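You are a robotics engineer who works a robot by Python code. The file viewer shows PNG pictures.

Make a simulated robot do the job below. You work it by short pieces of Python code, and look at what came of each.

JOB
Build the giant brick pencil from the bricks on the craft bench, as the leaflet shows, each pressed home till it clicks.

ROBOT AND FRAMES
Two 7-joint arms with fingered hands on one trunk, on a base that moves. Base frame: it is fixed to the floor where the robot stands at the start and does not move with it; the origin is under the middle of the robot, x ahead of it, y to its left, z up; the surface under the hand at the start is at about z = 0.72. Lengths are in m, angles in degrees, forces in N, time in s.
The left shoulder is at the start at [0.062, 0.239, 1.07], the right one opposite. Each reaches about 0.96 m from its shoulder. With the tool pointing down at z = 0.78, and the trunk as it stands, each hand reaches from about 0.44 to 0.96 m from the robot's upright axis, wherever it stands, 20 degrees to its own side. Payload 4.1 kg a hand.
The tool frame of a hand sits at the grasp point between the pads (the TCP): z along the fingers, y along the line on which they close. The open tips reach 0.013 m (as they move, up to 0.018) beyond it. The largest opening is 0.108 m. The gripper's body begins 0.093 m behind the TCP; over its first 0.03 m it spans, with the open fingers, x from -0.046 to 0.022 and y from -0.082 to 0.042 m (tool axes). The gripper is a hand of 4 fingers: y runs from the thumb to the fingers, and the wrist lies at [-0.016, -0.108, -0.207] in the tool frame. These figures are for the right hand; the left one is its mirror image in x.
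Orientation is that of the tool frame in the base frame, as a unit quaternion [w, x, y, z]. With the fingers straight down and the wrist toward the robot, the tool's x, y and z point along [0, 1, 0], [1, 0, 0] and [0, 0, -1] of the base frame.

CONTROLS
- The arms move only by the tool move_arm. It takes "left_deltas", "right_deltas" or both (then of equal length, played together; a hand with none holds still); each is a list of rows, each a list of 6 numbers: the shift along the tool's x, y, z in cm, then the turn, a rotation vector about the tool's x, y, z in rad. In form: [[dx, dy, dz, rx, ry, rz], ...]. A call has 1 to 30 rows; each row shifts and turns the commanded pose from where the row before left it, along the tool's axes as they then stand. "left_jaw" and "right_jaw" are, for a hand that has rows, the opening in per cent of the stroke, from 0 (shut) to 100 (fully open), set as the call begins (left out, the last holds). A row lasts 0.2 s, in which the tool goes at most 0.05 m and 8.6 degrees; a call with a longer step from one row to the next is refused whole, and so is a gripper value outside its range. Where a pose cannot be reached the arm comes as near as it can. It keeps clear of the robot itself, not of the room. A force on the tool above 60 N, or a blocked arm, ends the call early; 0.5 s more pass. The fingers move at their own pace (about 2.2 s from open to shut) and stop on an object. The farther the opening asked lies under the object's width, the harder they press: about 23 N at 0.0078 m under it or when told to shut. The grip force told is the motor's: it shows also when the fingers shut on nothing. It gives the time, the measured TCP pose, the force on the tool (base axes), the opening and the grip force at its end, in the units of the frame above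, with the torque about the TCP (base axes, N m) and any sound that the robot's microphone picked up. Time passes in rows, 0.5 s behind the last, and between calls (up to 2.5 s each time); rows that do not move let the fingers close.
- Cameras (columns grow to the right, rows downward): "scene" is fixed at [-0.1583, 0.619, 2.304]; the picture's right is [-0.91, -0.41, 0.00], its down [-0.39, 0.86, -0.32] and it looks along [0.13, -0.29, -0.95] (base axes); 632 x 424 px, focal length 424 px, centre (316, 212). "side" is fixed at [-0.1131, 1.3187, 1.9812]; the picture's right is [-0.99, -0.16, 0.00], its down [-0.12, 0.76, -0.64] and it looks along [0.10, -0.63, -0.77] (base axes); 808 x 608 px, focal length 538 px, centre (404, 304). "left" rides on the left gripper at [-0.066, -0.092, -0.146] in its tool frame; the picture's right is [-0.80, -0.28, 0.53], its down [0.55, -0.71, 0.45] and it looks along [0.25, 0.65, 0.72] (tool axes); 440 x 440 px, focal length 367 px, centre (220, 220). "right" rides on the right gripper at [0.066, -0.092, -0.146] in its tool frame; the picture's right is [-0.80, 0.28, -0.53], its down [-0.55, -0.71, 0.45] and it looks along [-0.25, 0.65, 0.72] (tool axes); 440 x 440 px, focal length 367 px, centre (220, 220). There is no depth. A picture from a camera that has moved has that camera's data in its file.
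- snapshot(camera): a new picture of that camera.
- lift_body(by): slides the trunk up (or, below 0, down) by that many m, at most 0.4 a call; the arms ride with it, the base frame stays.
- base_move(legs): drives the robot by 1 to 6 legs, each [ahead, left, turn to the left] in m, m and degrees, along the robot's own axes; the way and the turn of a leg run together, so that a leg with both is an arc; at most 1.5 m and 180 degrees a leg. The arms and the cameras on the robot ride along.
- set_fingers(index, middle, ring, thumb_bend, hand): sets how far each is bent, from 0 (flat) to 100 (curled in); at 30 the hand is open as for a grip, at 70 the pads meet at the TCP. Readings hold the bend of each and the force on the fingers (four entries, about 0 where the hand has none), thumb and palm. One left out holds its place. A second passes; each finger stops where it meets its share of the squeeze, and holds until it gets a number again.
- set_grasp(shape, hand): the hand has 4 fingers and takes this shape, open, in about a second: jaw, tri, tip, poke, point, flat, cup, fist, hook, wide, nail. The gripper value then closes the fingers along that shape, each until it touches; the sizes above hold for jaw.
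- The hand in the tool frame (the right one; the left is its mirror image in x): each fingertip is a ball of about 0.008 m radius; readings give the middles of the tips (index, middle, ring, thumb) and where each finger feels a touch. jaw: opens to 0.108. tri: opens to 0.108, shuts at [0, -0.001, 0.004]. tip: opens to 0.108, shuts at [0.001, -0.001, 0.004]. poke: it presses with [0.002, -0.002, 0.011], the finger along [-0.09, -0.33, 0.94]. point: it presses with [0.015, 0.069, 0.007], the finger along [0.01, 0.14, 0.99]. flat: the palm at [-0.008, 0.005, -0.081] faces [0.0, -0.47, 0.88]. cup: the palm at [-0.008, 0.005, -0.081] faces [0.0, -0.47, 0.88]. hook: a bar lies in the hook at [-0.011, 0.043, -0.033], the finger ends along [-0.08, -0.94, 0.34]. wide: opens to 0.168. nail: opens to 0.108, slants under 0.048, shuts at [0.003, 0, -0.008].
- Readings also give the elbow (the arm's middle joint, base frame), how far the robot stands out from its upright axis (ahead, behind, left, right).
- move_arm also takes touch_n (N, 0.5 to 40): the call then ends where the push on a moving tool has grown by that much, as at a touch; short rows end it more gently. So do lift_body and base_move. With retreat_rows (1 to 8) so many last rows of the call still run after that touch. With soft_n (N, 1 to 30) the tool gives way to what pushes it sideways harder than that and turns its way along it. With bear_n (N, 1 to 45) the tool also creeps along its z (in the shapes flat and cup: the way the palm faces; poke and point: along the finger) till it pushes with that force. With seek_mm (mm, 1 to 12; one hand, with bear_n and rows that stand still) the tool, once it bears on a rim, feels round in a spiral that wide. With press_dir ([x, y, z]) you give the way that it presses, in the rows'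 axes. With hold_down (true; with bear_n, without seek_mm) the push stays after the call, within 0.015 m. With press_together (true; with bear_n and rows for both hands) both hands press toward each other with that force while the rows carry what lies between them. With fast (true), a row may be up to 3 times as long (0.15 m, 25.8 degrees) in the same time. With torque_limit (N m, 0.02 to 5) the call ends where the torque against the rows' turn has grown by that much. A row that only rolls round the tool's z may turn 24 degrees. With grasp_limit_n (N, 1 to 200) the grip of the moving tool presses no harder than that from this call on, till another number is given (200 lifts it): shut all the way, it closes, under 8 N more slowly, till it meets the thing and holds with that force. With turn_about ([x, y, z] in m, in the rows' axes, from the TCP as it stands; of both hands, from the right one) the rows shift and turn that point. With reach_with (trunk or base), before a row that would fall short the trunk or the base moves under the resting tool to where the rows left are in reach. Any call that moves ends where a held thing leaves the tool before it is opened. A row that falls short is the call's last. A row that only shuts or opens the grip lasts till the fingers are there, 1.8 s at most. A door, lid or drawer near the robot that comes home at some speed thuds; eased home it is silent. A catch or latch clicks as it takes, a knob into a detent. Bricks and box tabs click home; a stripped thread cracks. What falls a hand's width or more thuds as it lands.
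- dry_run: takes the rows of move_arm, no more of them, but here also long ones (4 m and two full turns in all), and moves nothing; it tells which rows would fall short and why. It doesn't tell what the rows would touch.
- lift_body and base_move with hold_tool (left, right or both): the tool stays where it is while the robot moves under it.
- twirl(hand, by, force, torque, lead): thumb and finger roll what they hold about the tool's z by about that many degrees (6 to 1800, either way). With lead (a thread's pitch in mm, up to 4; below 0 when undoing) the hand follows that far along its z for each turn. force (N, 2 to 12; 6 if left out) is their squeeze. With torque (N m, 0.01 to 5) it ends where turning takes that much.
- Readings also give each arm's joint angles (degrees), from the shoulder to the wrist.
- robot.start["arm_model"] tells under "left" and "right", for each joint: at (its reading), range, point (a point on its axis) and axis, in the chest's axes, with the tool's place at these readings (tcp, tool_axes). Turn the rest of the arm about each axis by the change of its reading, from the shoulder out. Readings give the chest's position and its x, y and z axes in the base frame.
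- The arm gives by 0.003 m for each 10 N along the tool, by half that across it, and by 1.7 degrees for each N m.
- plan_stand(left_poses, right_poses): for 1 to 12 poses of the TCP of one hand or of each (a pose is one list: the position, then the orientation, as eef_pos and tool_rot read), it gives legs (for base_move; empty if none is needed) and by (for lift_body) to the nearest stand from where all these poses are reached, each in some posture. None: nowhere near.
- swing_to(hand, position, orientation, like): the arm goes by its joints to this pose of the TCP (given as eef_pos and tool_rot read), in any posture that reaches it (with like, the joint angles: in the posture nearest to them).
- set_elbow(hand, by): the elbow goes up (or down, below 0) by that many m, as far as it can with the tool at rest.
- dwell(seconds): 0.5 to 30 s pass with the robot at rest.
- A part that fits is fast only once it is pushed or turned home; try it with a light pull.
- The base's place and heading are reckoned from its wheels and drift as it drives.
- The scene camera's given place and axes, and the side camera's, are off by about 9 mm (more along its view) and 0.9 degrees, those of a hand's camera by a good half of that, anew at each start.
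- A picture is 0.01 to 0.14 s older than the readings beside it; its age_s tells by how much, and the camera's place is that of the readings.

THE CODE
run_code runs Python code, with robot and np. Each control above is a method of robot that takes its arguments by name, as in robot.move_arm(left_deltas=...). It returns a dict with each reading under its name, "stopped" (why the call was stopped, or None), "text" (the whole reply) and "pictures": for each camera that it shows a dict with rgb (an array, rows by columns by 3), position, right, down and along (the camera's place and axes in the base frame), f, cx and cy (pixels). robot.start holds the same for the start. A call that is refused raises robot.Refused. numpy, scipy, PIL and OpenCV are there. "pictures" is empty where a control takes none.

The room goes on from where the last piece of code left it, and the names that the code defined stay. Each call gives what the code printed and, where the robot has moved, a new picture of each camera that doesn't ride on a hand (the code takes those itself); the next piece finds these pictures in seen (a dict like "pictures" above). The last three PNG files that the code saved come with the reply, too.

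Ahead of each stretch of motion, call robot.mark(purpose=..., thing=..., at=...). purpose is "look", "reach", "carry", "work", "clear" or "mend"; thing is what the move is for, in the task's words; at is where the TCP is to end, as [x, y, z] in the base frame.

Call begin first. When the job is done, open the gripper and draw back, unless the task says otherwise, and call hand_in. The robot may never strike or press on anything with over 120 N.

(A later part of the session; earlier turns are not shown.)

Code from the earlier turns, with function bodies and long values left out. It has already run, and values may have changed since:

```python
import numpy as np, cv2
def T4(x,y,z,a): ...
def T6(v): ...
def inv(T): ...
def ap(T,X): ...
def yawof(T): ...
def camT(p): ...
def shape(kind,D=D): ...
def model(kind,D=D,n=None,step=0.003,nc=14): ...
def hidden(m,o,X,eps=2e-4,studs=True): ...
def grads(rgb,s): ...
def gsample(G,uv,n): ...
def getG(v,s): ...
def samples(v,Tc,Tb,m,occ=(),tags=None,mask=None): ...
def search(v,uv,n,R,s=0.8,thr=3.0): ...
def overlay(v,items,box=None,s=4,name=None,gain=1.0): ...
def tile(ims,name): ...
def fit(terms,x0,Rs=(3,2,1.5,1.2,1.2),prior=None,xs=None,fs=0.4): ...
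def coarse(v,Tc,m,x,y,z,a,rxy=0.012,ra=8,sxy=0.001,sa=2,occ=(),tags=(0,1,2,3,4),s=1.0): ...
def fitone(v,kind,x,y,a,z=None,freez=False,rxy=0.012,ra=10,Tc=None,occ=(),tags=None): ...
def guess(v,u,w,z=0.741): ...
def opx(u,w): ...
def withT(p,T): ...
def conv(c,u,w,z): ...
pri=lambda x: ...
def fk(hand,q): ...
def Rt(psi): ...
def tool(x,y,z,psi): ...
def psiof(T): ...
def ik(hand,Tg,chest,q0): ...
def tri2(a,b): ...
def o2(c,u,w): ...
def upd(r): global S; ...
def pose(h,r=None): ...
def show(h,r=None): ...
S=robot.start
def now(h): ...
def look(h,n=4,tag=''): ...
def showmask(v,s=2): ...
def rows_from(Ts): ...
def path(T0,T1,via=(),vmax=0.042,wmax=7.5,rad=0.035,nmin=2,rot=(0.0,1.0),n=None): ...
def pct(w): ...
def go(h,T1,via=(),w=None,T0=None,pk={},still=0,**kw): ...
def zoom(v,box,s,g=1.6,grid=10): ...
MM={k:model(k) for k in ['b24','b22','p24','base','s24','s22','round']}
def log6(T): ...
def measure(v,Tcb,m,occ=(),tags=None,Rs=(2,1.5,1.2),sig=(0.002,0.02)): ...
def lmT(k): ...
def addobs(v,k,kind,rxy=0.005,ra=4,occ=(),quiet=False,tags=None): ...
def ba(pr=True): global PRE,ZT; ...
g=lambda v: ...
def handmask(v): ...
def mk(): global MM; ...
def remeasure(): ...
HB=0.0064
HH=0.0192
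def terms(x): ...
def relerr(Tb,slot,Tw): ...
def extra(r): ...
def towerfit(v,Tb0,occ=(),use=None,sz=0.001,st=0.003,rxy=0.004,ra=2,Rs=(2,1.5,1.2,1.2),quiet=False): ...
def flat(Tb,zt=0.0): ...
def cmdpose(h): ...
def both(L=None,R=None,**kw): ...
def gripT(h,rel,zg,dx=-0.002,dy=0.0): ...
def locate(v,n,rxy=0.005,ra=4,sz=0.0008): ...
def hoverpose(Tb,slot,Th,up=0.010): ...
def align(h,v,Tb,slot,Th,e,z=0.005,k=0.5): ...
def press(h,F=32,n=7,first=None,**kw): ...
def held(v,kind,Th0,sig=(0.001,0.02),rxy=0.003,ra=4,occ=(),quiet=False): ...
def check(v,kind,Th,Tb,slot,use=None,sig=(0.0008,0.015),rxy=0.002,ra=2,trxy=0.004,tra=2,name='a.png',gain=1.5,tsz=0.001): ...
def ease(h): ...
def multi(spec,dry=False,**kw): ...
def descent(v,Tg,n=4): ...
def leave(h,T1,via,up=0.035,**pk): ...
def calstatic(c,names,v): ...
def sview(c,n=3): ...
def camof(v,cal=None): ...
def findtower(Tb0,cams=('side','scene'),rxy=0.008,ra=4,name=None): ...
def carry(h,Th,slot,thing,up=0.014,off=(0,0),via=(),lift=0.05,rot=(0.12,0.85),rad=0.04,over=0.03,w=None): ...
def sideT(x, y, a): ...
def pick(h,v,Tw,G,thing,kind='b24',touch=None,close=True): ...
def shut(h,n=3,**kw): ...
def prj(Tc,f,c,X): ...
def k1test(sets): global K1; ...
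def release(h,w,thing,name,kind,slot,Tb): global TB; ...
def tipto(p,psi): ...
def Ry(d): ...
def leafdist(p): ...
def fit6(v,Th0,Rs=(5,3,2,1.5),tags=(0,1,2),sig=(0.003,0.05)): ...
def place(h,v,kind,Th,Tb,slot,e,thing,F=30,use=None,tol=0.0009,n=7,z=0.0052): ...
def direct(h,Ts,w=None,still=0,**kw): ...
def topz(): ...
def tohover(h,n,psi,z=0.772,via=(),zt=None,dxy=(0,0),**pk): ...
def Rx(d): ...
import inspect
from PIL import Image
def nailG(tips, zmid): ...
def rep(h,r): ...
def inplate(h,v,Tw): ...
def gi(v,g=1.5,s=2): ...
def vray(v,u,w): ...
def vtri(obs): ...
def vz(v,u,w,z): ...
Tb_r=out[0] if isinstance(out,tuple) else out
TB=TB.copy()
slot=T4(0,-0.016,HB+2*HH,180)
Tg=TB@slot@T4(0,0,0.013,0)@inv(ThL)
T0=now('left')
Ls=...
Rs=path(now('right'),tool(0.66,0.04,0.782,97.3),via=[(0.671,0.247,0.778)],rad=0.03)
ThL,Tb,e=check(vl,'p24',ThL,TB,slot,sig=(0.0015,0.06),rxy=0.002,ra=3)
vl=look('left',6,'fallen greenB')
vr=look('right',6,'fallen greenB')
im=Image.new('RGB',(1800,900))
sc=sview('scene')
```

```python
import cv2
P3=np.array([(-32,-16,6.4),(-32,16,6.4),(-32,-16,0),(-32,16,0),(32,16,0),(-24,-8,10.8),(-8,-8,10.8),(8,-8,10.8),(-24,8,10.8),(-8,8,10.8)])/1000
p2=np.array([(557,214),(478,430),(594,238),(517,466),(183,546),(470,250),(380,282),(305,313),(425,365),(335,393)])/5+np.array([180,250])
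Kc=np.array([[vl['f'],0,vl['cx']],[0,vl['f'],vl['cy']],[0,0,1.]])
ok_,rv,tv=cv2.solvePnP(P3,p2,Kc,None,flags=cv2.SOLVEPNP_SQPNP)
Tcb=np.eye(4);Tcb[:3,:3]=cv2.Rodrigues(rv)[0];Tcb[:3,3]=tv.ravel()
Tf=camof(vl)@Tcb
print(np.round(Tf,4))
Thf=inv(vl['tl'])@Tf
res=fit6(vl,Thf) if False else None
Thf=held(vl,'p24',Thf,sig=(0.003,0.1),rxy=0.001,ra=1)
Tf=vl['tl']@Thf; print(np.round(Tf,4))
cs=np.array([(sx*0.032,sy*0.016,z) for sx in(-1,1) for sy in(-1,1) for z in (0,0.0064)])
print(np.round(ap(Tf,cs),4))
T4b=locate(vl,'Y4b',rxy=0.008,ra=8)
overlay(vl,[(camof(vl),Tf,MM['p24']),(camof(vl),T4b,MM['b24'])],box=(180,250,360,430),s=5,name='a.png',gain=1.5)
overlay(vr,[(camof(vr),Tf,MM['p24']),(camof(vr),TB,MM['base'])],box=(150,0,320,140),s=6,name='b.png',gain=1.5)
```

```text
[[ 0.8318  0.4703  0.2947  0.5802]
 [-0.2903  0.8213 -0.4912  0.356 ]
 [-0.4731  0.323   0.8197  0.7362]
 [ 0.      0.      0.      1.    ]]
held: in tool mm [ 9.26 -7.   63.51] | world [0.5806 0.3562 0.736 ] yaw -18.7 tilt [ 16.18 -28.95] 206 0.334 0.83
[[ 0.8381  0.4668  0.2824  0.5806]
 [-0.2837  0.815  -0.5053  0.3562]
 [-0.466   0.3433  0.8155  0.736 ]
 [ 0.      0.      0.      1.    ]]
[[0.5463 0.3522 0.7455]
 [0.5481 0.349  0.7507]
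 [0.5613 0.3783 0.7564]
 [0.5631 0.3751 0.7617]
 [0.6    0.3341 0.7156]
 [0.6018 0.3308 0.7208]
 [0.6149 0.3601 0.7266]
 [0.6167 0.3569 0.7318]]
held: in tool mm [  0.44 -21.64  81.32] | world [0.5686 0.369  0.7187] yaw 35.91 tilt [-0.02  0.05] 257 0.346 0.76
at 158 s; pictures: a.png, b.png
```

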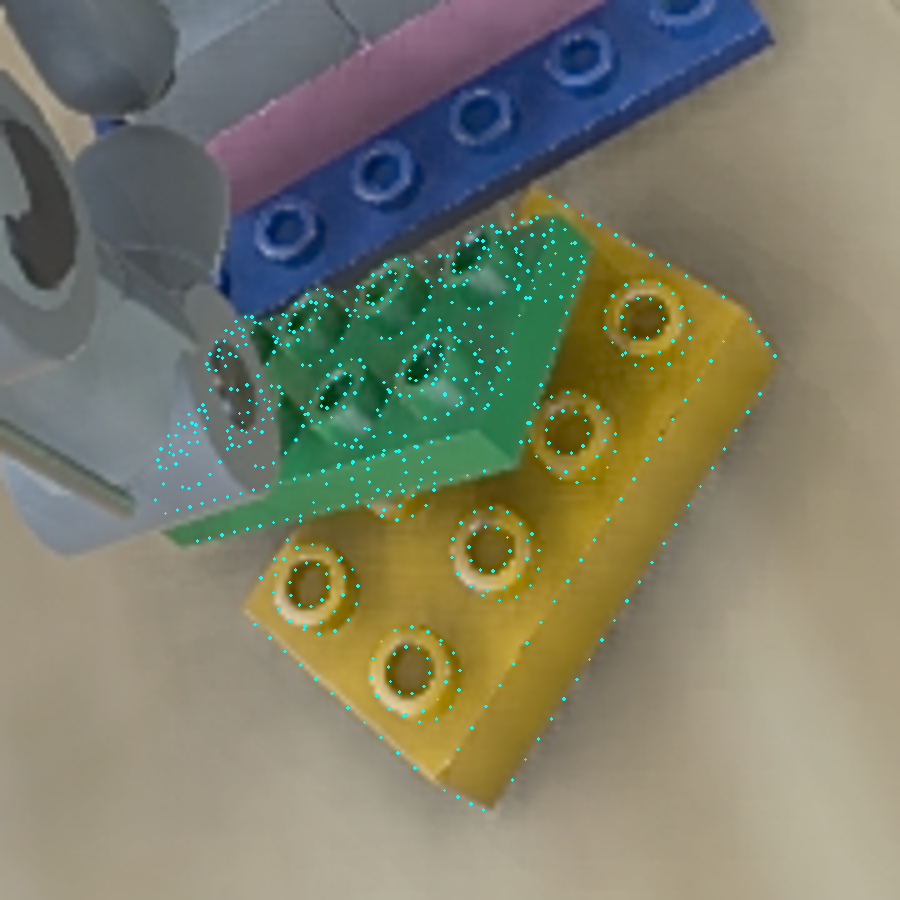

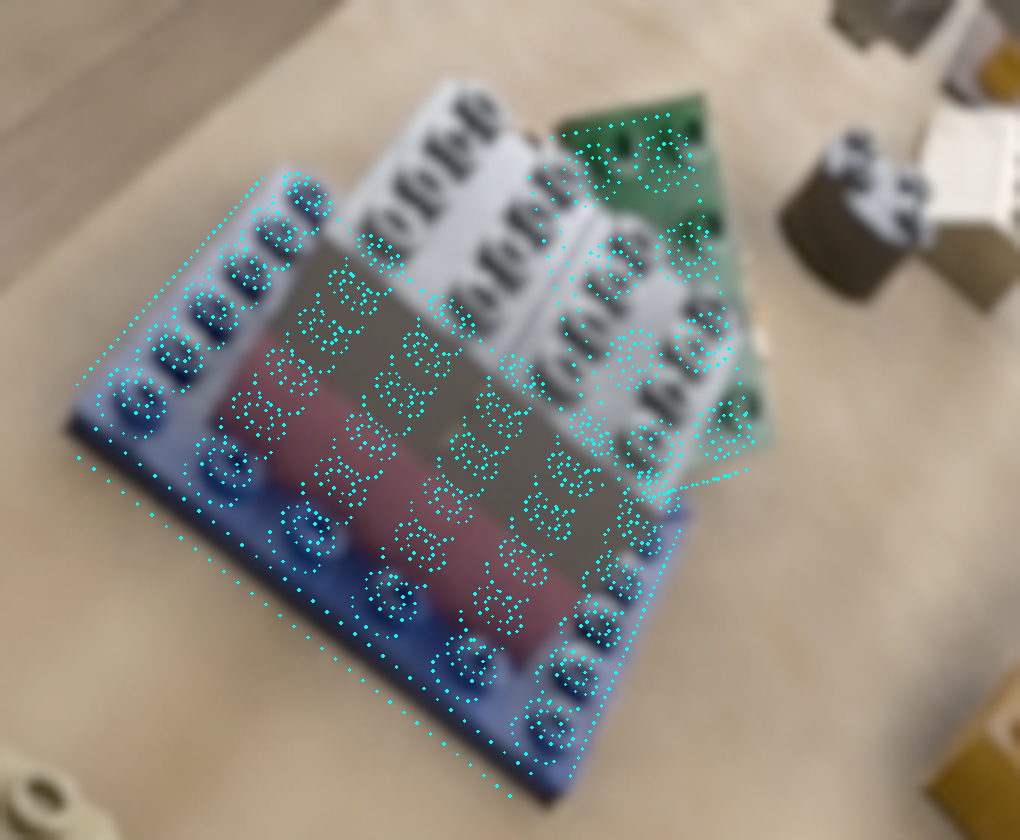

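```python
a=np.clip(np.array(vl['rgb']).astype(float)*1.7,0,255).astype(np.uint8)
im=Image.fromarray(a[282:368,205:308]).resize((103*14,86*14),Image.BICUBIC)
from PIL import ImageDraw
d=ImageDraw.Draw(im)
for x in range(210,308,10):
    d.line([((x-205)*14,0),((x-205)*14,12)],fill=(255,0,0)); d.text(((x-205)*14+2,12),str(x),fill=(255,0,0))
for y in range(290,368,10):
    d.line([(0,(y-282)*14),(12,(y-282)*14)],fill=(255,0,0)); d.text((14,(y-282)*14),str(y),fill=(255,0,0))
im.save('l.png')
m=MM['p24']; print(type(m), m.keys() if isinstance(m,dict) else len(m))
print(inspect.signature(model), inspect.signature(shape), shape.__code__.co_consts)
print(prj(camof(vl),vl['f'],(vl['cx'],vl['cy']),ap(Tf,P3[:3])))
```

```text
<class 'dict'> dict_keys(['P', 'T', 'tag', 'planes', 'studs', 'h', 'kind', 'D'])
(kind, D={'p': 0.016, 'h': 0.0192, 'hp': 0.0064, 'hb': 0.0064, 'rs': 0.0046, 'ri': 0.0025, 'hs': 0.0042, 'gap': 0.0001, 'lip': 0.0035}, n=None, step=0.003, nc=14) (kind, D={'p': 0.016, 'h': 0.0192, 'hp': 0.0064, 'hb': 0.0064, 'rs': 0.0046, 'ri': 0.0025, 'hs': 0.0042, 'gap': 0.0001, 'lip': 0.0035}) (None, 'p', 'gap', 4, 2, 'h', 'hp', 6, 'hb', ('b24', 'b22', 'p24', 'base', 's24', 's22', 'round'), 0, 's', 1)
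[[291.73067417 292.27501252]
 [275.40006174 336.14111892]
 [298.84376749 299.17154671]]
at 158 s; pictures: l.png
```

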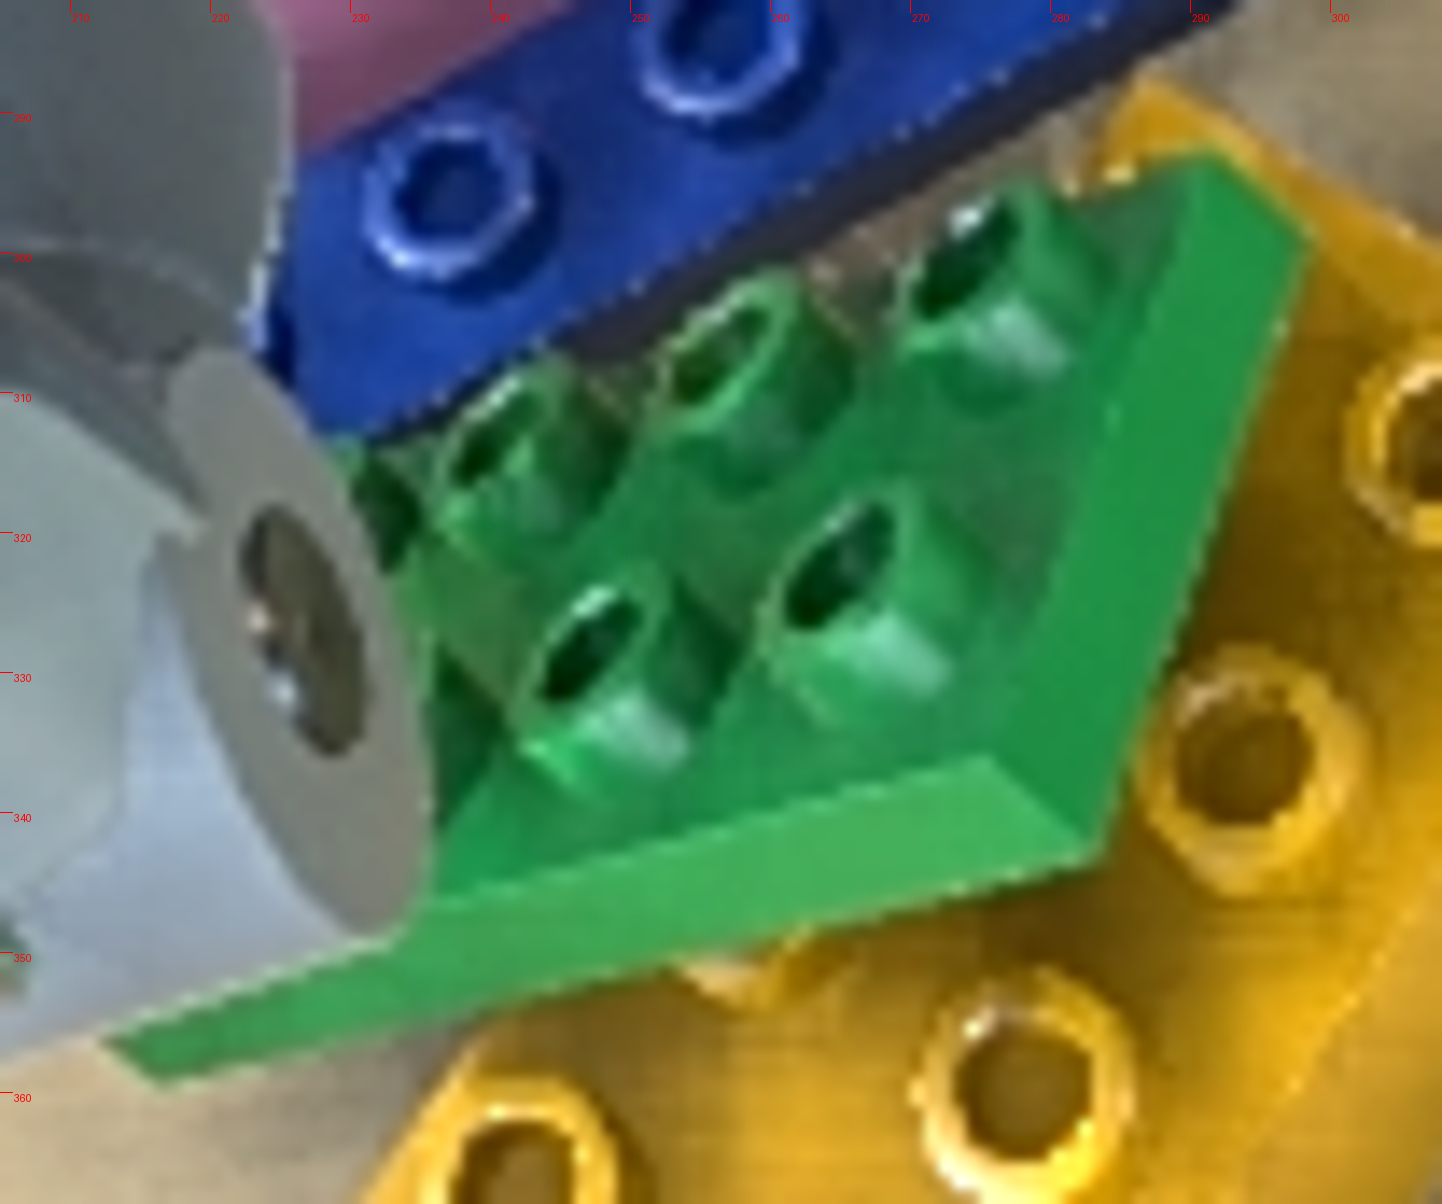

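```python
from scipy.optimize import least_squares
from scipy.spatial.transform import Rotation as Rot
p2=np.array([(1210,147),(988,755),(1313,243),(1098,852),(165,1088),(965,263),(722,355),(492,440),(842,567),(592,650)])/14+np.array([205,282])
def P3f(hp,hs):
    L,W=0.0319,0.0159
    return np.array([(-L,-W,hp),(-L,W,hp),(-L,-W,0),(-L,W,0),(L,W,0),(-.024,-.008,hp+hs),(-.008,-.008,hp+hs),(.008,-.008,hp+hs),(-.024,.008,hp+hs),(-.008,.008,hp+hs)])
def dT(x):
    T=np.eye(4);T[:3,:3]=Rot.from_rotvec(x[3:6]).as_matrix();T[:3,3]=x[:3];return T
def pj(v,X,Tc=None): return prj(camof(v) if Tc is None else Tc,v['f'],(v['cx'],v['cy']),X)
o_=towerfit(vr,TB,rxy=0.006); TBr=o_[0]
o_=towerfit(vl,TB); TBl=o_[0]
print(np.round(TBr[:3,3]-TBl[:3,3],4))
Tcr=TBl@inv(TBr)@camof(vr)
pr=np.array([(556,123),(703,94),(775,443)])/6+np.array([150,0])
def resid(x,wb,wr):
    T=Tf@dT(x); hp,hs=x[6],x[7]
    r1=(pj(vl,ap(T,P3f(hp,hs)))-p2).ravel()/0.3
    zb=ap(T,np.array([[0.0319,-0.0159,0]]))[0,2]
    r2=(pj(vr,ap(T,np.array([(-.0319,-.0159,hp),(-.0319,.0159,hp),(.0319,.0159,hp)])),Tcr)-pr).ravel()*wr
    return np.r_[r1,(zb-0.719)/0.0005*wb,r2]
for wb,wr in((0,0),(1,0),(0,1),(1,1)):
    s=least_squares(resid,np.r_[np.zeros(6),0.0064,0.0042],args=(wb,wr),x_scale=np.r_[[1e-3]*3,[0.02]*3,1e-3,1e-3])
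    T=Tf@dT(s.x); print(wb,wr,np.round(T[:3,3],4),np.round(T[:3,0],3),np.round(T[:3,2],3),np.round(s.x[6:]*1000,2),'rms',np.round(np.sqrt(np.mean(s.fun[:20]**2))*0.3,2),'zb',round(ap(T,np.array([[0.0319,-0.0159,0]]))[0,2],4), np.round(s.fun[21:],1))
Tf2=T
print(np.round(ap(Tf2,cs),4))
```

```text
tower top [0.5722 0.2743 0.7651] dz mm 0.22 yaw 7.1 tilt [-0.11 -0.06] 815 0.401 0.67
tower top [0.5699 0.281  0.7644] dz mm -0.49 yaw 7.55 tilt [-0.08 -0.01] 893 0.249 0.88
[ 0.0023 -0.0067  0.0007]
0 0 [0.5807 0.3558 0.7352] [ 0.838 -0.28  -0.467] [ 0.286 -0.503  0.815] [6.37 4.33] rms 0.21 zb 0.7149 [-0.  0. -0.  0. -0.  0.]
1 0 [0.5799 0.3571 0.7382] [ 0.835 -0.282 -0.473] [ 0.29  -0.505  0.813] [6.24 4.2 ] rms 0.33 zb 0.7177 [-0.  0. -0.  0. -0.  0.]
0 1 [0.5794 0.3581 0.74  ] [ 0.832 -0.281 -0.478] [ 0.293 -0.51   0.809] [6.23 4.14] rms 0.46 zb 0.7193 [-0.5  1.4 -0.9  1.8 -0.7  3.9]
1 1 [0.5794 0.358  0.7399] [ 0.832 -0.281 -0.478] [ 0.293 -0.51   0.809] [6.24 4.15] rms 0.45 zb 0.7192 [-0.5  1.5 -0.9  1.9 -0.8  4. ]
[[0.5453 0.354  0.7497]
 [0.5472 0.3507 0.7549]
 [0.5604 0.38   0.7606]
 [0.5622 0.3768 0.7658]
 [0.5985 0.336  0.7191]
 [0.6004 0.3327 0.7243]
 [0.6136 0.362  0.73  ]
 [0.6155 0.3588 0.7352]]
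at 158 s; pictures: none, as the robot has not moved
```

```python
Tf=Tf2.copy()
def endsG(ti,tt,zi,zt,ci,y0,ri=0.0073):
    # tool pose in the plate frame: index tip ti at +x end, thumb tip tt at -x end
    ti,tt=np.array(ti),np.array(tt); L=np.linalg.norm(ti-tt)
    pi=np.array([0.0319+ri+ci,y0,zi]); dz=zi-zt; pt=np.array([pi[0]-np.sqrt(L*L-dz*dz),y0,zt])
    def fr(a,b,up):
        ex=(a-b)/np.linalg.norm(a-b); ez=np.array(up,float); ez-=ex*(ez@ex); ez/=np.linalg.norm(ez)
        F=np.eye(4);F[:3,0]=ex;F[:3,1]=np.cross(ez,ex);F[:3,2]=ez;F[:3,3]=a;return F
    return fr(pi,pt,[0,0,1])@inv(fr(ti,tt,[0,0,-1]))
ti,tt=[0.0004,0.0426,0.0038],[0.0042,-0.043,0.0032]
Tgp=Tf@endsG(ti,tt,0.0065,0.003,0.0028,0.007)
Thov=Tf@T4(0,0,0.024,0)@inv(Tf)@Tgp
print(np.round(Tgp,4)); print(np.round(ap(Tgp,np.array([ti,tt])),4))
Ls=path(now('left'),Thov,via=[(0.59,0.345,0.797)],rot=(0.0,0.85))
print(len(Ls)); 
for T in Ls: print(np.round(T[:3,3],3), np.round(ap(T,np.array([[0,0.05,0.004],[0.004,-0.05,0.003]])),3).tolist())
multi({'left':(Ls+[Tgp],None)},dry=True)
```

```text
[[ 0.4335  0.8649 -0.2528  0.5835]
 [ 0.8258 -0.2691  0.4956  0.3578]
 [ 0.3607 -0.4236 -0.8309  0.7485]
 [ 0.      0.      0.      1.    ]]
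[[0.6196 0.3486 0.7274]
 [0.5473 0.3744 0.7655]]
13
[0.579 0.352 0.8  ] [[0.583, 0.302, 0.799], [0.578, 0.402, 0.795]]
[0.58  0.351 0.8  ] [[0.586, 0.302, 0.797], [0.577, 0.401, 0.796]]
[0.582 0.35  0.799] [[0.592, 0.301, 0.794], [0.575, 0.4, 0.798]]
[0.584 0.349 0.798] [[0.599, 0.302, 0.789], [0.572, 0.397, 0.8]]
[0.586 0.347 0.795] [[0.606, 0.303, 0.783], [0.569, 0.395, 0.801]]
[0.588 0.347 0.793] [[0.612, 0.305, 0.778], [0.566, 0.391, 0.801]]
[0.589 0.346 0.79 ] [[0.617, 0.309, 0.772], [0.563, 0.388, 0.801]]
[0.589 0.346 0.787] [[0.621, 0.313, 0.767], [0.559, 0.384, 0.8]]
[0.59  0.346 0.783] [[0.625, 0.317, 0.762], [0.556, 0.379, 0.799]]
[0.59  0.345 0.78 ] [[0.628, 0.322, 0.757], [0.553, 0.375, 0.798]]
[0.59  0.345 0.777] [[0.631, 0.328, 0.753], [0.55, 0.369, 0.796]]
[0.59  0.345 0.774] [[0.632, 0.333, 0.75], [0.549, 0.365, 0.794]]
[0.591 0.346 0.768] [[0.633, 0.334, 0.743], [0.548, 0.364, 0.788]]
every row is in reach
left fingertips at the last pose, as now bent (base frame): [[0.592, 0.35, 0.748], [0.596, 0.342, 0.796], [0.602, 0.353, 0.811], [0.575, 0.356, 0.758]]
at 158 s; pictures: scene, side
```

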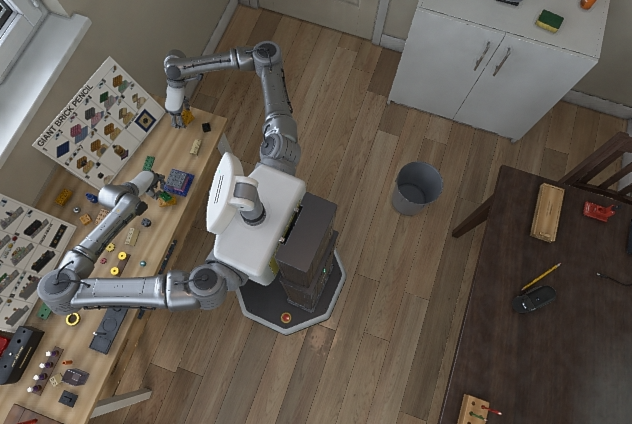

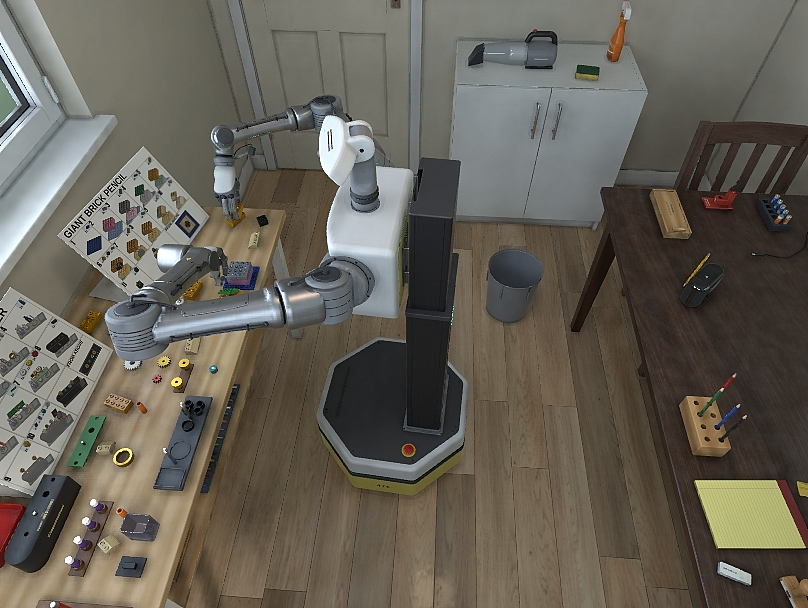

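```python
robot.mark(purpose='mend',thing='green 2x4 plate',at=[float(x) for x in Tgp[:3,3]])
r=robot.set_grasp(shape='tip',hand='left'); upd(r); rep('left',r)
Ls=path(now('left'),Thov,via=[(0.598,0.355,0.803)],rot=(0.0,0.9),wmax=8.3)
for T in Ls: print(np.round(T[:3,3],3), np.round(ap(T,np.array([[0,0.043,0.004]])),3).tolist())
r=multi({'left':(Ls,0.071)},grasp_limit_n=10)
rep('left',S)
vl=look('left',6,'hover fallen greenB')
Thf=held(vl,'p24',inv(vl['tl'])@Tf,sig=(0.002,0.03),rxy=0.003,ra=3)
Tf3=vl['tl']@Thf; print(np.round(Tf3,4)); print('shift in plate frame',np.round((inv(Tf)@Tf3)[:3,3]*1000,1))
inplate('left',vl,Tf3)
overlay(vl,[(camof(vl),Tf3,MM['p24'])],box=(130,190,350,410),s=5,name='a.png',gain=1.5)
```

```text
t 159.0 None F [-0.1, 0.0, 0.0] w 0.1014 grip 0.1 
 tips [[-0.0007, 0.0573, 0.0033], [0.0087, -0.0043, -0.0508], [0.0266, -0.008, -0.0594], [0.0069, -0.0572, 0.0033]] 
 ff [0.0, 0.0, 0.1, 0.1, 0.0, 0.0] touch None heard None pos [0.5784, 0.3527, 0.8]
[0.579 0.352 0.8  ] [[0.583, 0.309, 0.798]]
[0.58  0.352 0.8  ] [[0.586, 0.309, 0.797]]
[0.584 0.353 0.801] [[0.593, 0.311, 0.795]]
[0.588 0.353 0.8  ] [[0.602, 0.313, 0.791]]
[0.592 0.353 0.798] [[0.61, 0.316, 0.786]]
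[0.593 0.352 0.794] [[0.616, 0.318, 0.779]]
[0.594 0.351 0.789] [[0.62, 0.321, 0.773]]
[0.594 0.35  0.785] [[0.623, 0.324, 0.767]]
[0.593 0.349 0.781] [[0.625, 0.328, 0.761]]
[0.592 0.348 0.777] [[0.627, 0.332, 0.756]]
[0.592 0.347 0.773] [[0.628, 0.336, 0.752]]
[0.591 0.346 0.768] [[0.627, 0.336, 0.746]]
left rows 11 t 162.9 pos [0.5902 0.3477 0.7674] err mm [-0.4  2.1 -0.5] psi -17.29 tilt [-14.33  28.53] F [-0.5, 0.4, 0.5] w 0.0727 q [  98.   23. -102.  112.   74.  -80.   82.]
stop None heard None
t 162.9 None F [-0.5, 0.4, 0.5] w 0.0727 grip 0.0 
 tips [[0.0, 0.0435, 0.0041], [0.0087, -0.0043, -0.0508], [0.0276, -0.0081, -0.0587], [0.0052, -0.0433, 0.0037]] 
 ff [0.0, 0.1, 0.1, 0.1, 0.0, 0.1] touch None heard None pos [0.5906, 0.3462, 0.7664]
held: in tool mm [-5.09 -2.   31.86] | world [0.5783 0.3599 0.7399] yaw -18.97 tilt [ 17.11 -28.4 ] 277 0.291 0.86
[[ 0.8308  0.4697  0.2986  0.5783]
 [-0.2856  0.8202 -0.4957  0.3599]
 [-0.4777  0.3265  0.8156  0.7399]
 [ 0.      0.      0.      1.    ]]
shift in plate frame [-1.5  1.  -1.2]
tips in plate [[43.9, 6.7, 30.0], [-6.8, 12.0, 82.7], [-43.0, 7.7, 26.3]]
at 163 s; pictures: scene, side, a.png
```

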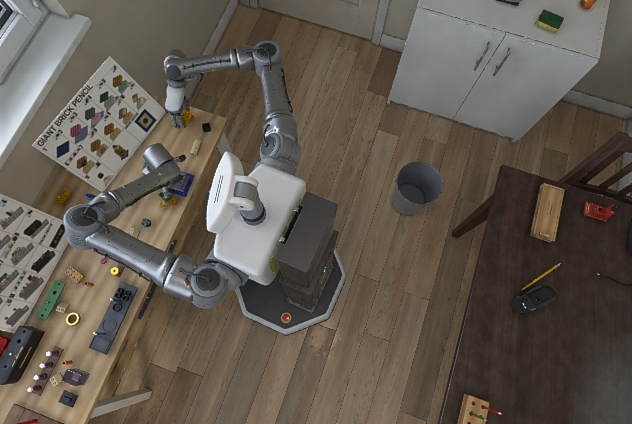

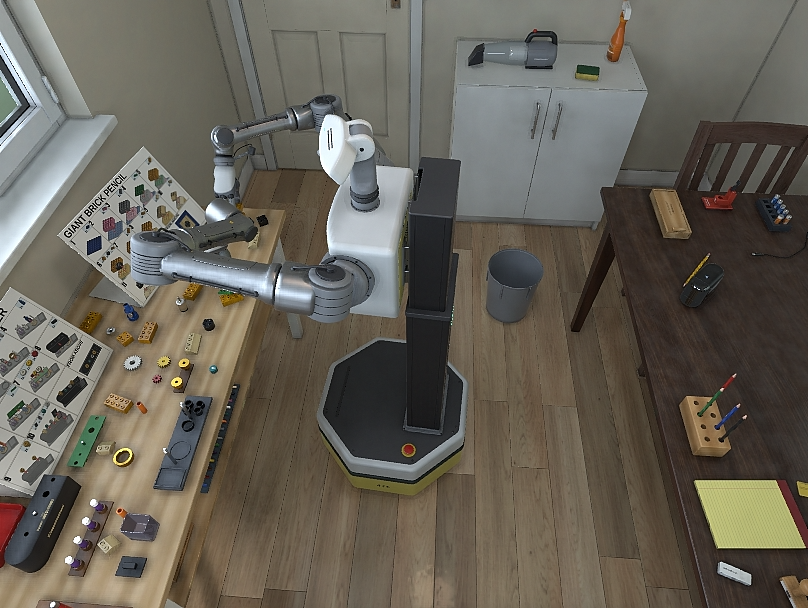

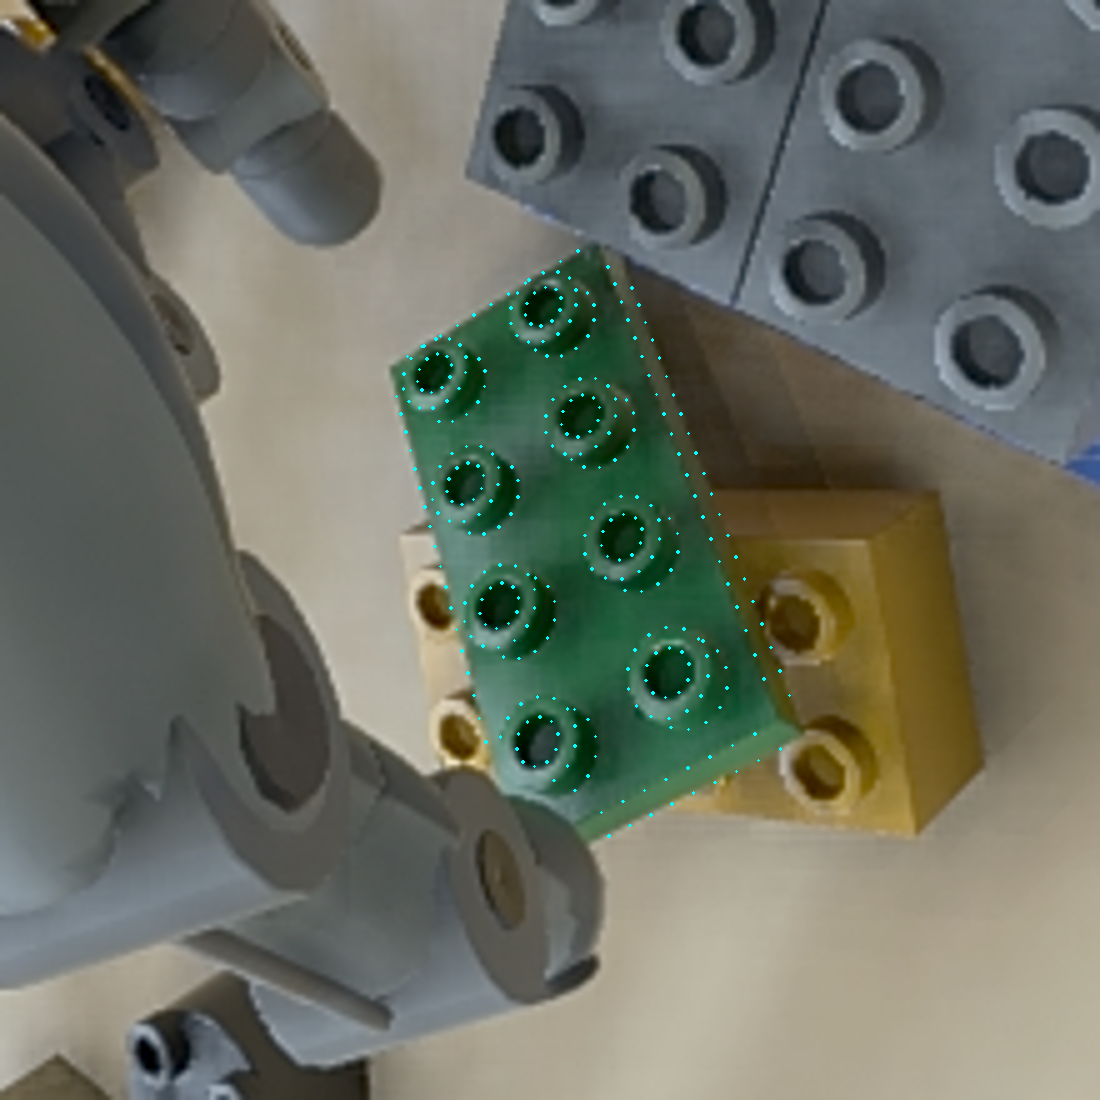

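```python
Tf=Tf3
tips=np.array(S['left_fingertips'])
Tgp=Tf@endsG(tips[0],tips[3],0.006,0.002,0.002,0.0075)
Tup=lambda d: Tf@T4(0,0,d,0)@inv(Tf)@Tgp
Ls=[vl['tl'],Tf@T4(0.001,0,0.016,0)@inv(Tf)@Tgp,Tf@T4(0.001,0,0.009,0)@inv(Tf)@Tgp,Tup(0.005),Tup(0.003),Tup(0.0015),Tup(0)]
r=direct('left',Ls,touch_n=2.0); rep('left',S)
vl=look('left',4,'at fallen greenB')
Thf=held(vl,'p24',inv(vl['tl'])@Tf,sig=(0.002,0.03),rxy=0.003,ra=3)
Tf3=vl['tl']@Thf; print('shift in plate frame',np.round((inv(Tf)@Tf3)[:3,3]*1000,1))
inplate('left',vl,Tf3)
overlay(vl,[(camof(vl),Tf3,MM['p24'])],box=(130,190,350,410),s=5,name='a.png',gain=1.5)
```

```text
left rows 6 t 164.8 pos [0.5833 0.358  0.7515] psi -16.84 F [-0.6, -0.7, 0.8] w 0.0726 stop stopped in row 6 (left hand): the force on the tool changed by as much as was asked; the commanded pose now lies on the row's line, as far along as the tool got heard None
t 164.8 stopped in row 6 (left hand): the force on the tool changed by as much as was asked; the commanded pose now lies on the row's line, as far along as the tool got F [-0.6, -0.7, 0.8] w 0.0726 grip 0.1 
 tips [[0.0, 0.0435, 0.0041], [0.0087, -0.0043, -0.0508], [0.0276, -0.0081, -0.0587], [0.0052, -0.0433, 0.0037]] 
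 ff [0.2, 0.0, 0.1, 0.1, 0.1, 0.0] touch None heard None pos [0.5827, 0.3584, 0.7511]
held: in tool mm [-4.96  2.02 12.34] | world [0.5798 0.3592 0.7386] yaw -19.35 tilt [ 16.67 -28.09] 264 0.348 0.78
shift in plate frame [ 2.1 -0.3 -0.3]
tips in plate [[40.8, 7.3, 9.7], [-9.4, 13.4, 62.8], [-46.1, 7.6, 6.9]]
at 165 s; pictures: scene, side, a.png
```

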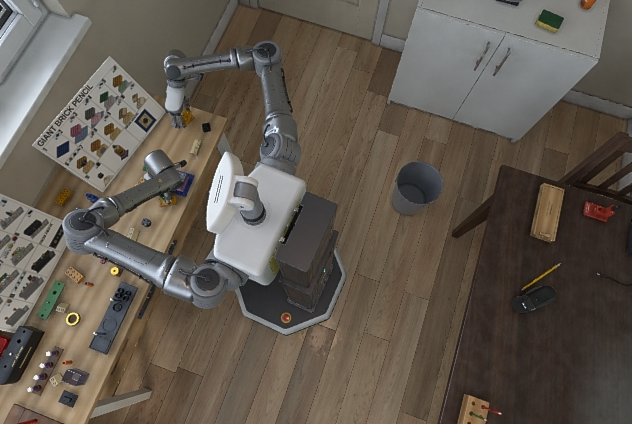

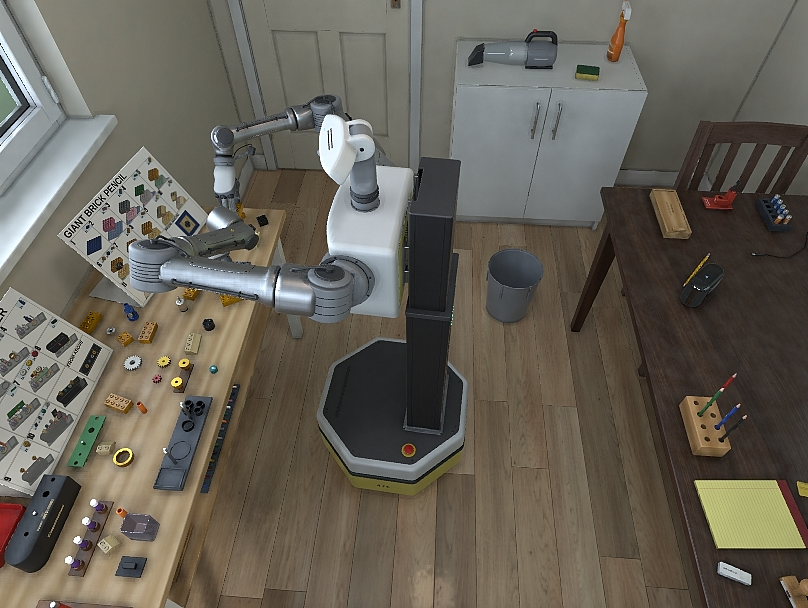

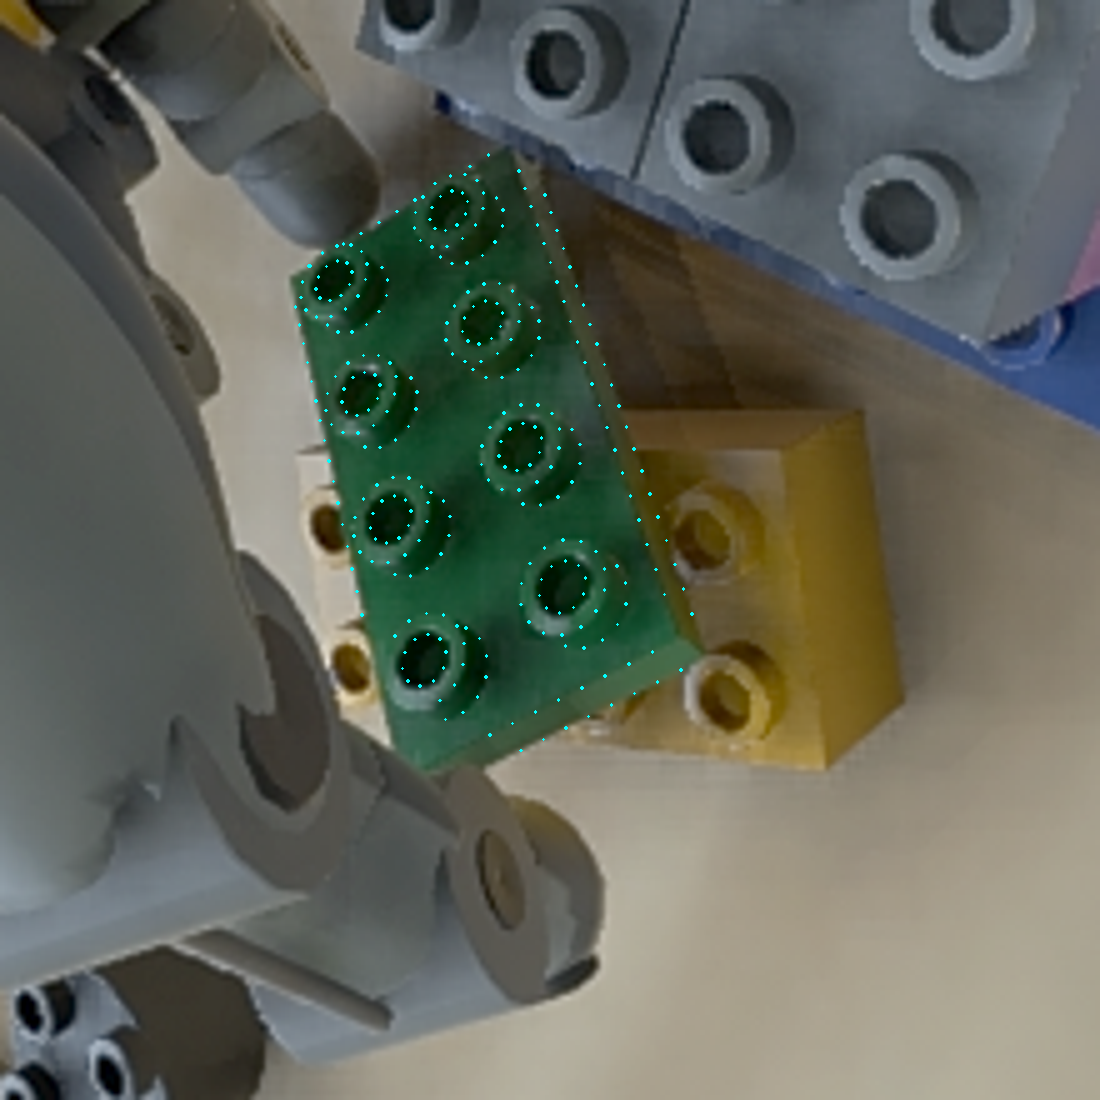

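```python
Tf=Tf3
def pinchpose(ti,tt,pi,dirv,up=(0,0,1)):
    def fr(a,d,up):
        ex=np.array(d,float)/np.linalg.norm(d); ez=np.array(up,float); ez-=ex*(ez@ex); ez/=np.linalg.norm(ez)
        F=np.eye(4);F[:3,0]=ex;F[:3,1]=np.cross(ez,ex);F[:3,2]=ez;F[:3,3]=a;return F
    return fr(np.array(pi),dirv,up)@inv(fr(np.array(ti),np.array(ti)-np.array(tt),[0,0,-1]))
tips=np.array(S['left_fingertips'])
Tgp=Tf@pinchpose(tips[0],tips[3],(0.0398,0.011,0.0069),(0.0866,0.005,0.0045))
print(np.round(ap(inv(Tf)@Tgp,tips[[0,3]])*1000,1))
r=direct('left',path(vl['tl'],Tgp,n=2)); rep('left',S)
vl=look('left',4,'at fallen greenB')
Thf=held(vl,'p24',inv(vl['tl'])@Tf,sig=(0.002,0.03),rxy=0.003,ra=3)
Tf3=vl['tl']@Thf; inplate('left',vl,Tf3)
```

```text
[[ 39.8  11.    6.9]
 [-46.9   6.    2.4]]
left rows 2 t 165.7 pos [0.5813 0.3608 0.7499] psi -13.88 F [0.0, -0.5, 2.2] w 0.0721 stop None heard None
t 165.7 None F [0.0, -0.5, 2.2] w 0.0721 grip 0.0 
 tips [[0.0, 0.0435, 0.0041], [0.0087, -0.0043, -0.0508], [0.0276, -0.0081, -0.0587], [0.0052, -0.0433, 0.0037]] 
 ff [2.2, 0.1, 0.0, 0.0, 0.0, 0.0] touch [[-0.0037, 0.046, 0.0126], None, None, None] heard None pos [0.5817, 0.361, 0.7508]
held: in tool mm [-7.41  2.59  9.13] | world [0.5788 0.3583 0.7384] yaw -14.67 tilt [ 19.26 -25.25] 256 0.304 0.81
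tips in plate [[39.9, 8.9, 9.0], [-12.7, 12.0, 59.9], [-46.8, 10.2, 2.1]]
touch in plate [[43.3, 5.9, 0.5]]
at 166 s; pictures: scene, side
```

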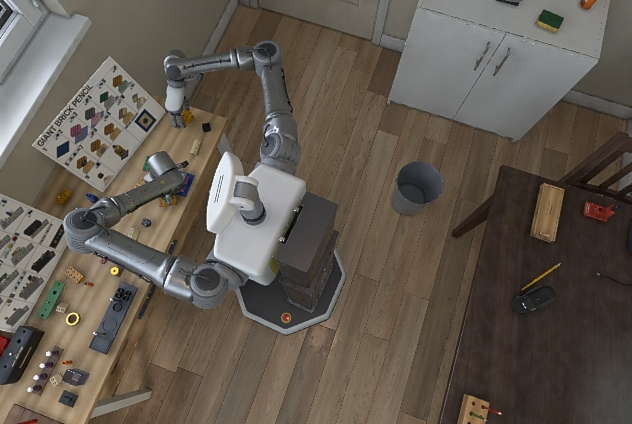

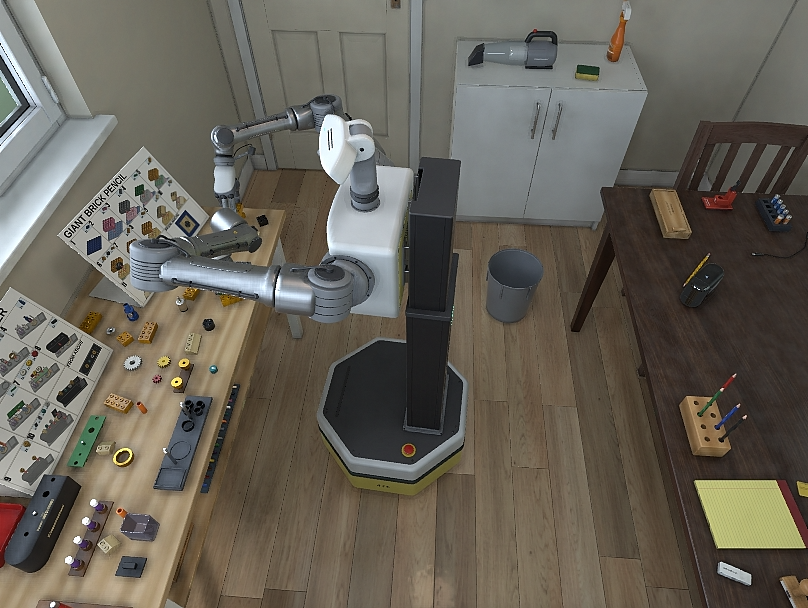

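```python
Tf=Tf3
r=robot.move_arm(left_deltas=[[0]*6]*3,left_jaw=0,grasp_limit_n=7); upd(r); rep('left',r)
vl=look('left',4,'grip fallen greenB')
Thf=held(vl,'p24',inv(vl['tl'])@Tf@T4(-0.002,0,0,0),sig=(0.002,0.06),rxy=0.004,ra=6)
Tf3=vl['tl']@Thf; inplate('left',vl,Tf3)
overlay(vl,[(camof(vl),Tf3,MM['p24'])],box=(130,190,350,410),s=5,name='a.png',gain=1.7)
```

```text
t 167.5 stopped in row 3 (left hand): the held thing left the tool; the commanded pose is now the measured one F [-1.4, 0.1, -0.4] w 0.0342 grip 0.0 
 tips [[0.0003, 0.0216, 0.0047], [0.0087, -0.0043, -0.0508], [0.0267, -0.0076, -0.0604], [0.0021, -0.029, 0.0031]] 
 ff [0.1, 0.0, 0.0, 0.1, 0.0, 0.0] touch None heard None pos [0.58, 0.3614, 0.7494]
held: in tool mm [-5.79  3.94  8.51] | world [0.5789 0.3584 0.7391] yaw -9.86 tilt [ 18.27 -24.73] 81 0.361 0.67
tips in plate [[17.6, 5.1, 5.3], [-11.6, 11.3, 59.4], [-32.9, 9.0, 3.8]]
at 168 s; pictures: scene, side, a.png
```

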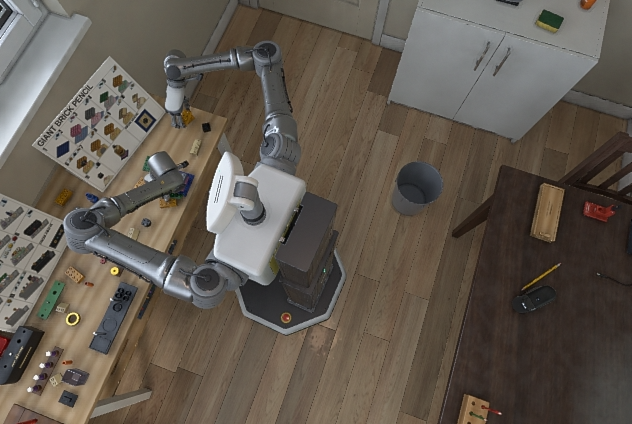

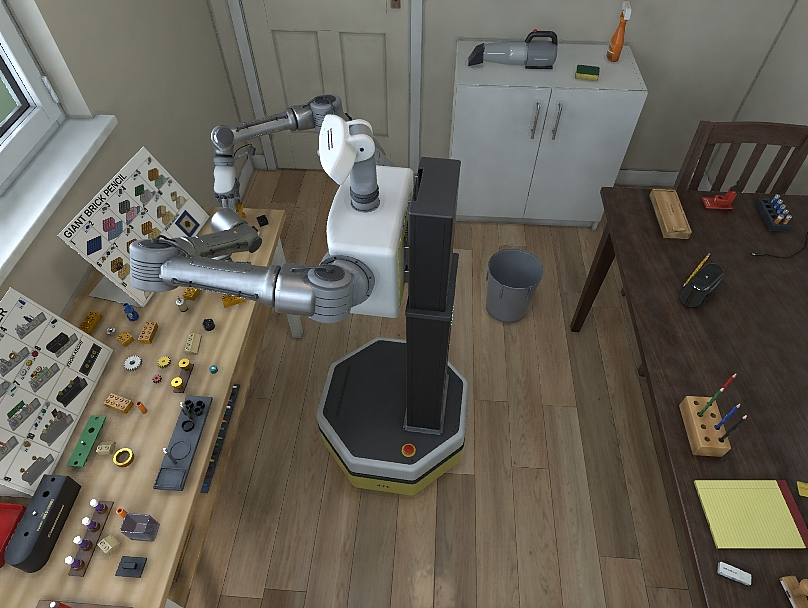

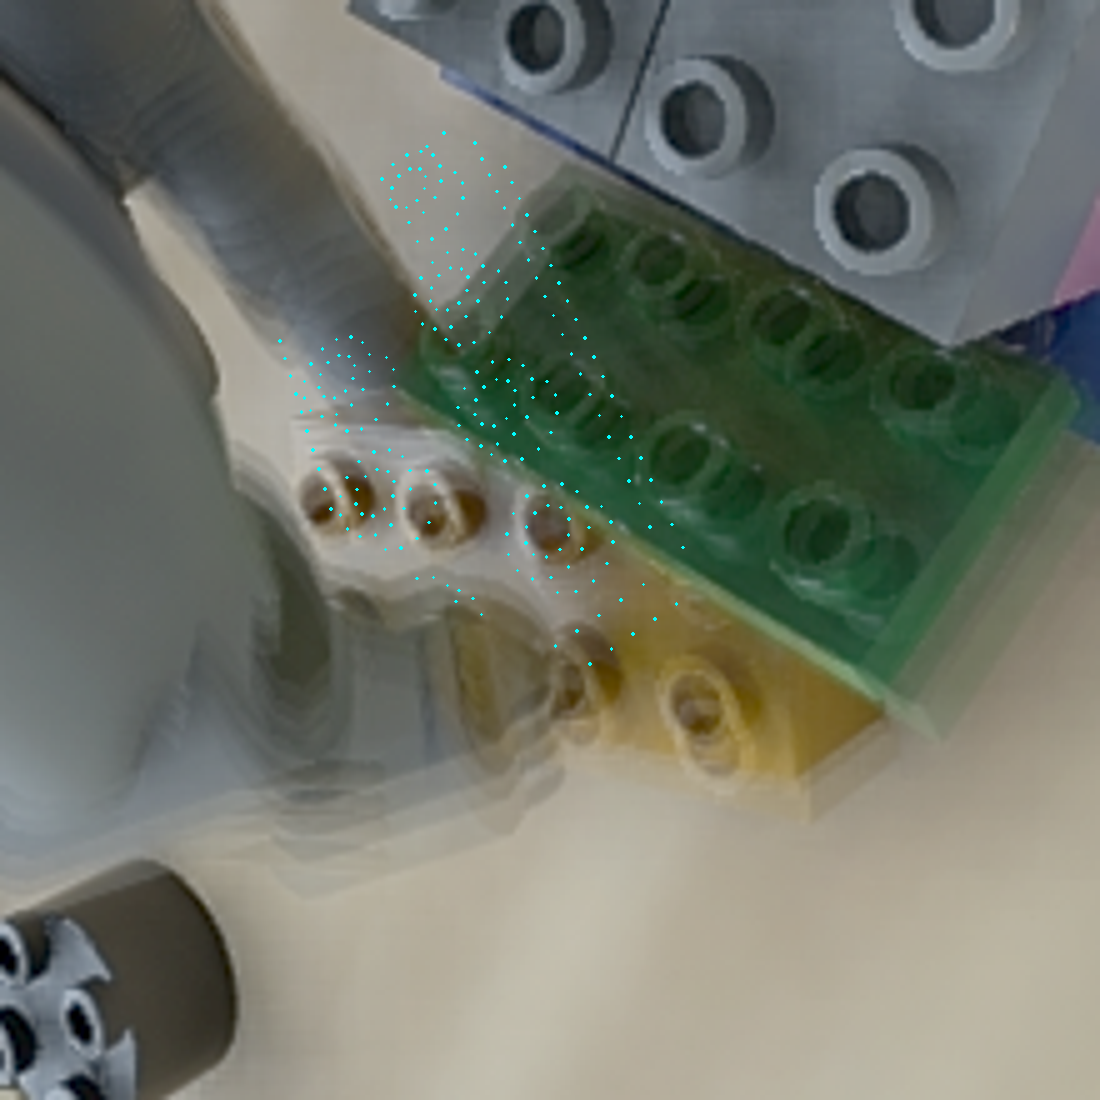

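```python
r=robot.dwell(seconds=0.5); upd(r); rep('left',r)
vl=look('left',6,'after squirt'); vr=look('right',6,'after squirt')
im=Image.new('RGB',(1800,900))
im.paste(Image.fromarray(np.clip(np.array(vl['rgb']).astype(float)*1.7,0,255).astype(np.uint8)[140:440,140:440]).resize((900,900),Image.LANCZOS),(0,0))
im.paste(Image.fromarray(np.clip(np.array(vr['rgb']).astype(float)*1.3,0,255).astype(np.uint8)[0:180,140:320]).resize((900,900),Image.LANCZOS),(900,0)); im.save('l.png')
```

```text
t 169.2 None F [-1.0, -0.3, 3.1] w 0.0 grip 5.5 
 tips [[-0.0015, 0.0037, 0.0035], [0.0087, -0.0043, -0.0508], [0.0267, -0.0076, -0.0604], [-0.0009, -0.0107, 0.0042]] 
 ff [0.0, 0.0, 0.0, 0.1, 3.5, 0.1] touch [None, None, None, [-0.0019, -0.0068, 0.0102]] heard None pos [0.5795, 0.3599, 0.75]
at 169 s; pictures: scene, side, l.png
```

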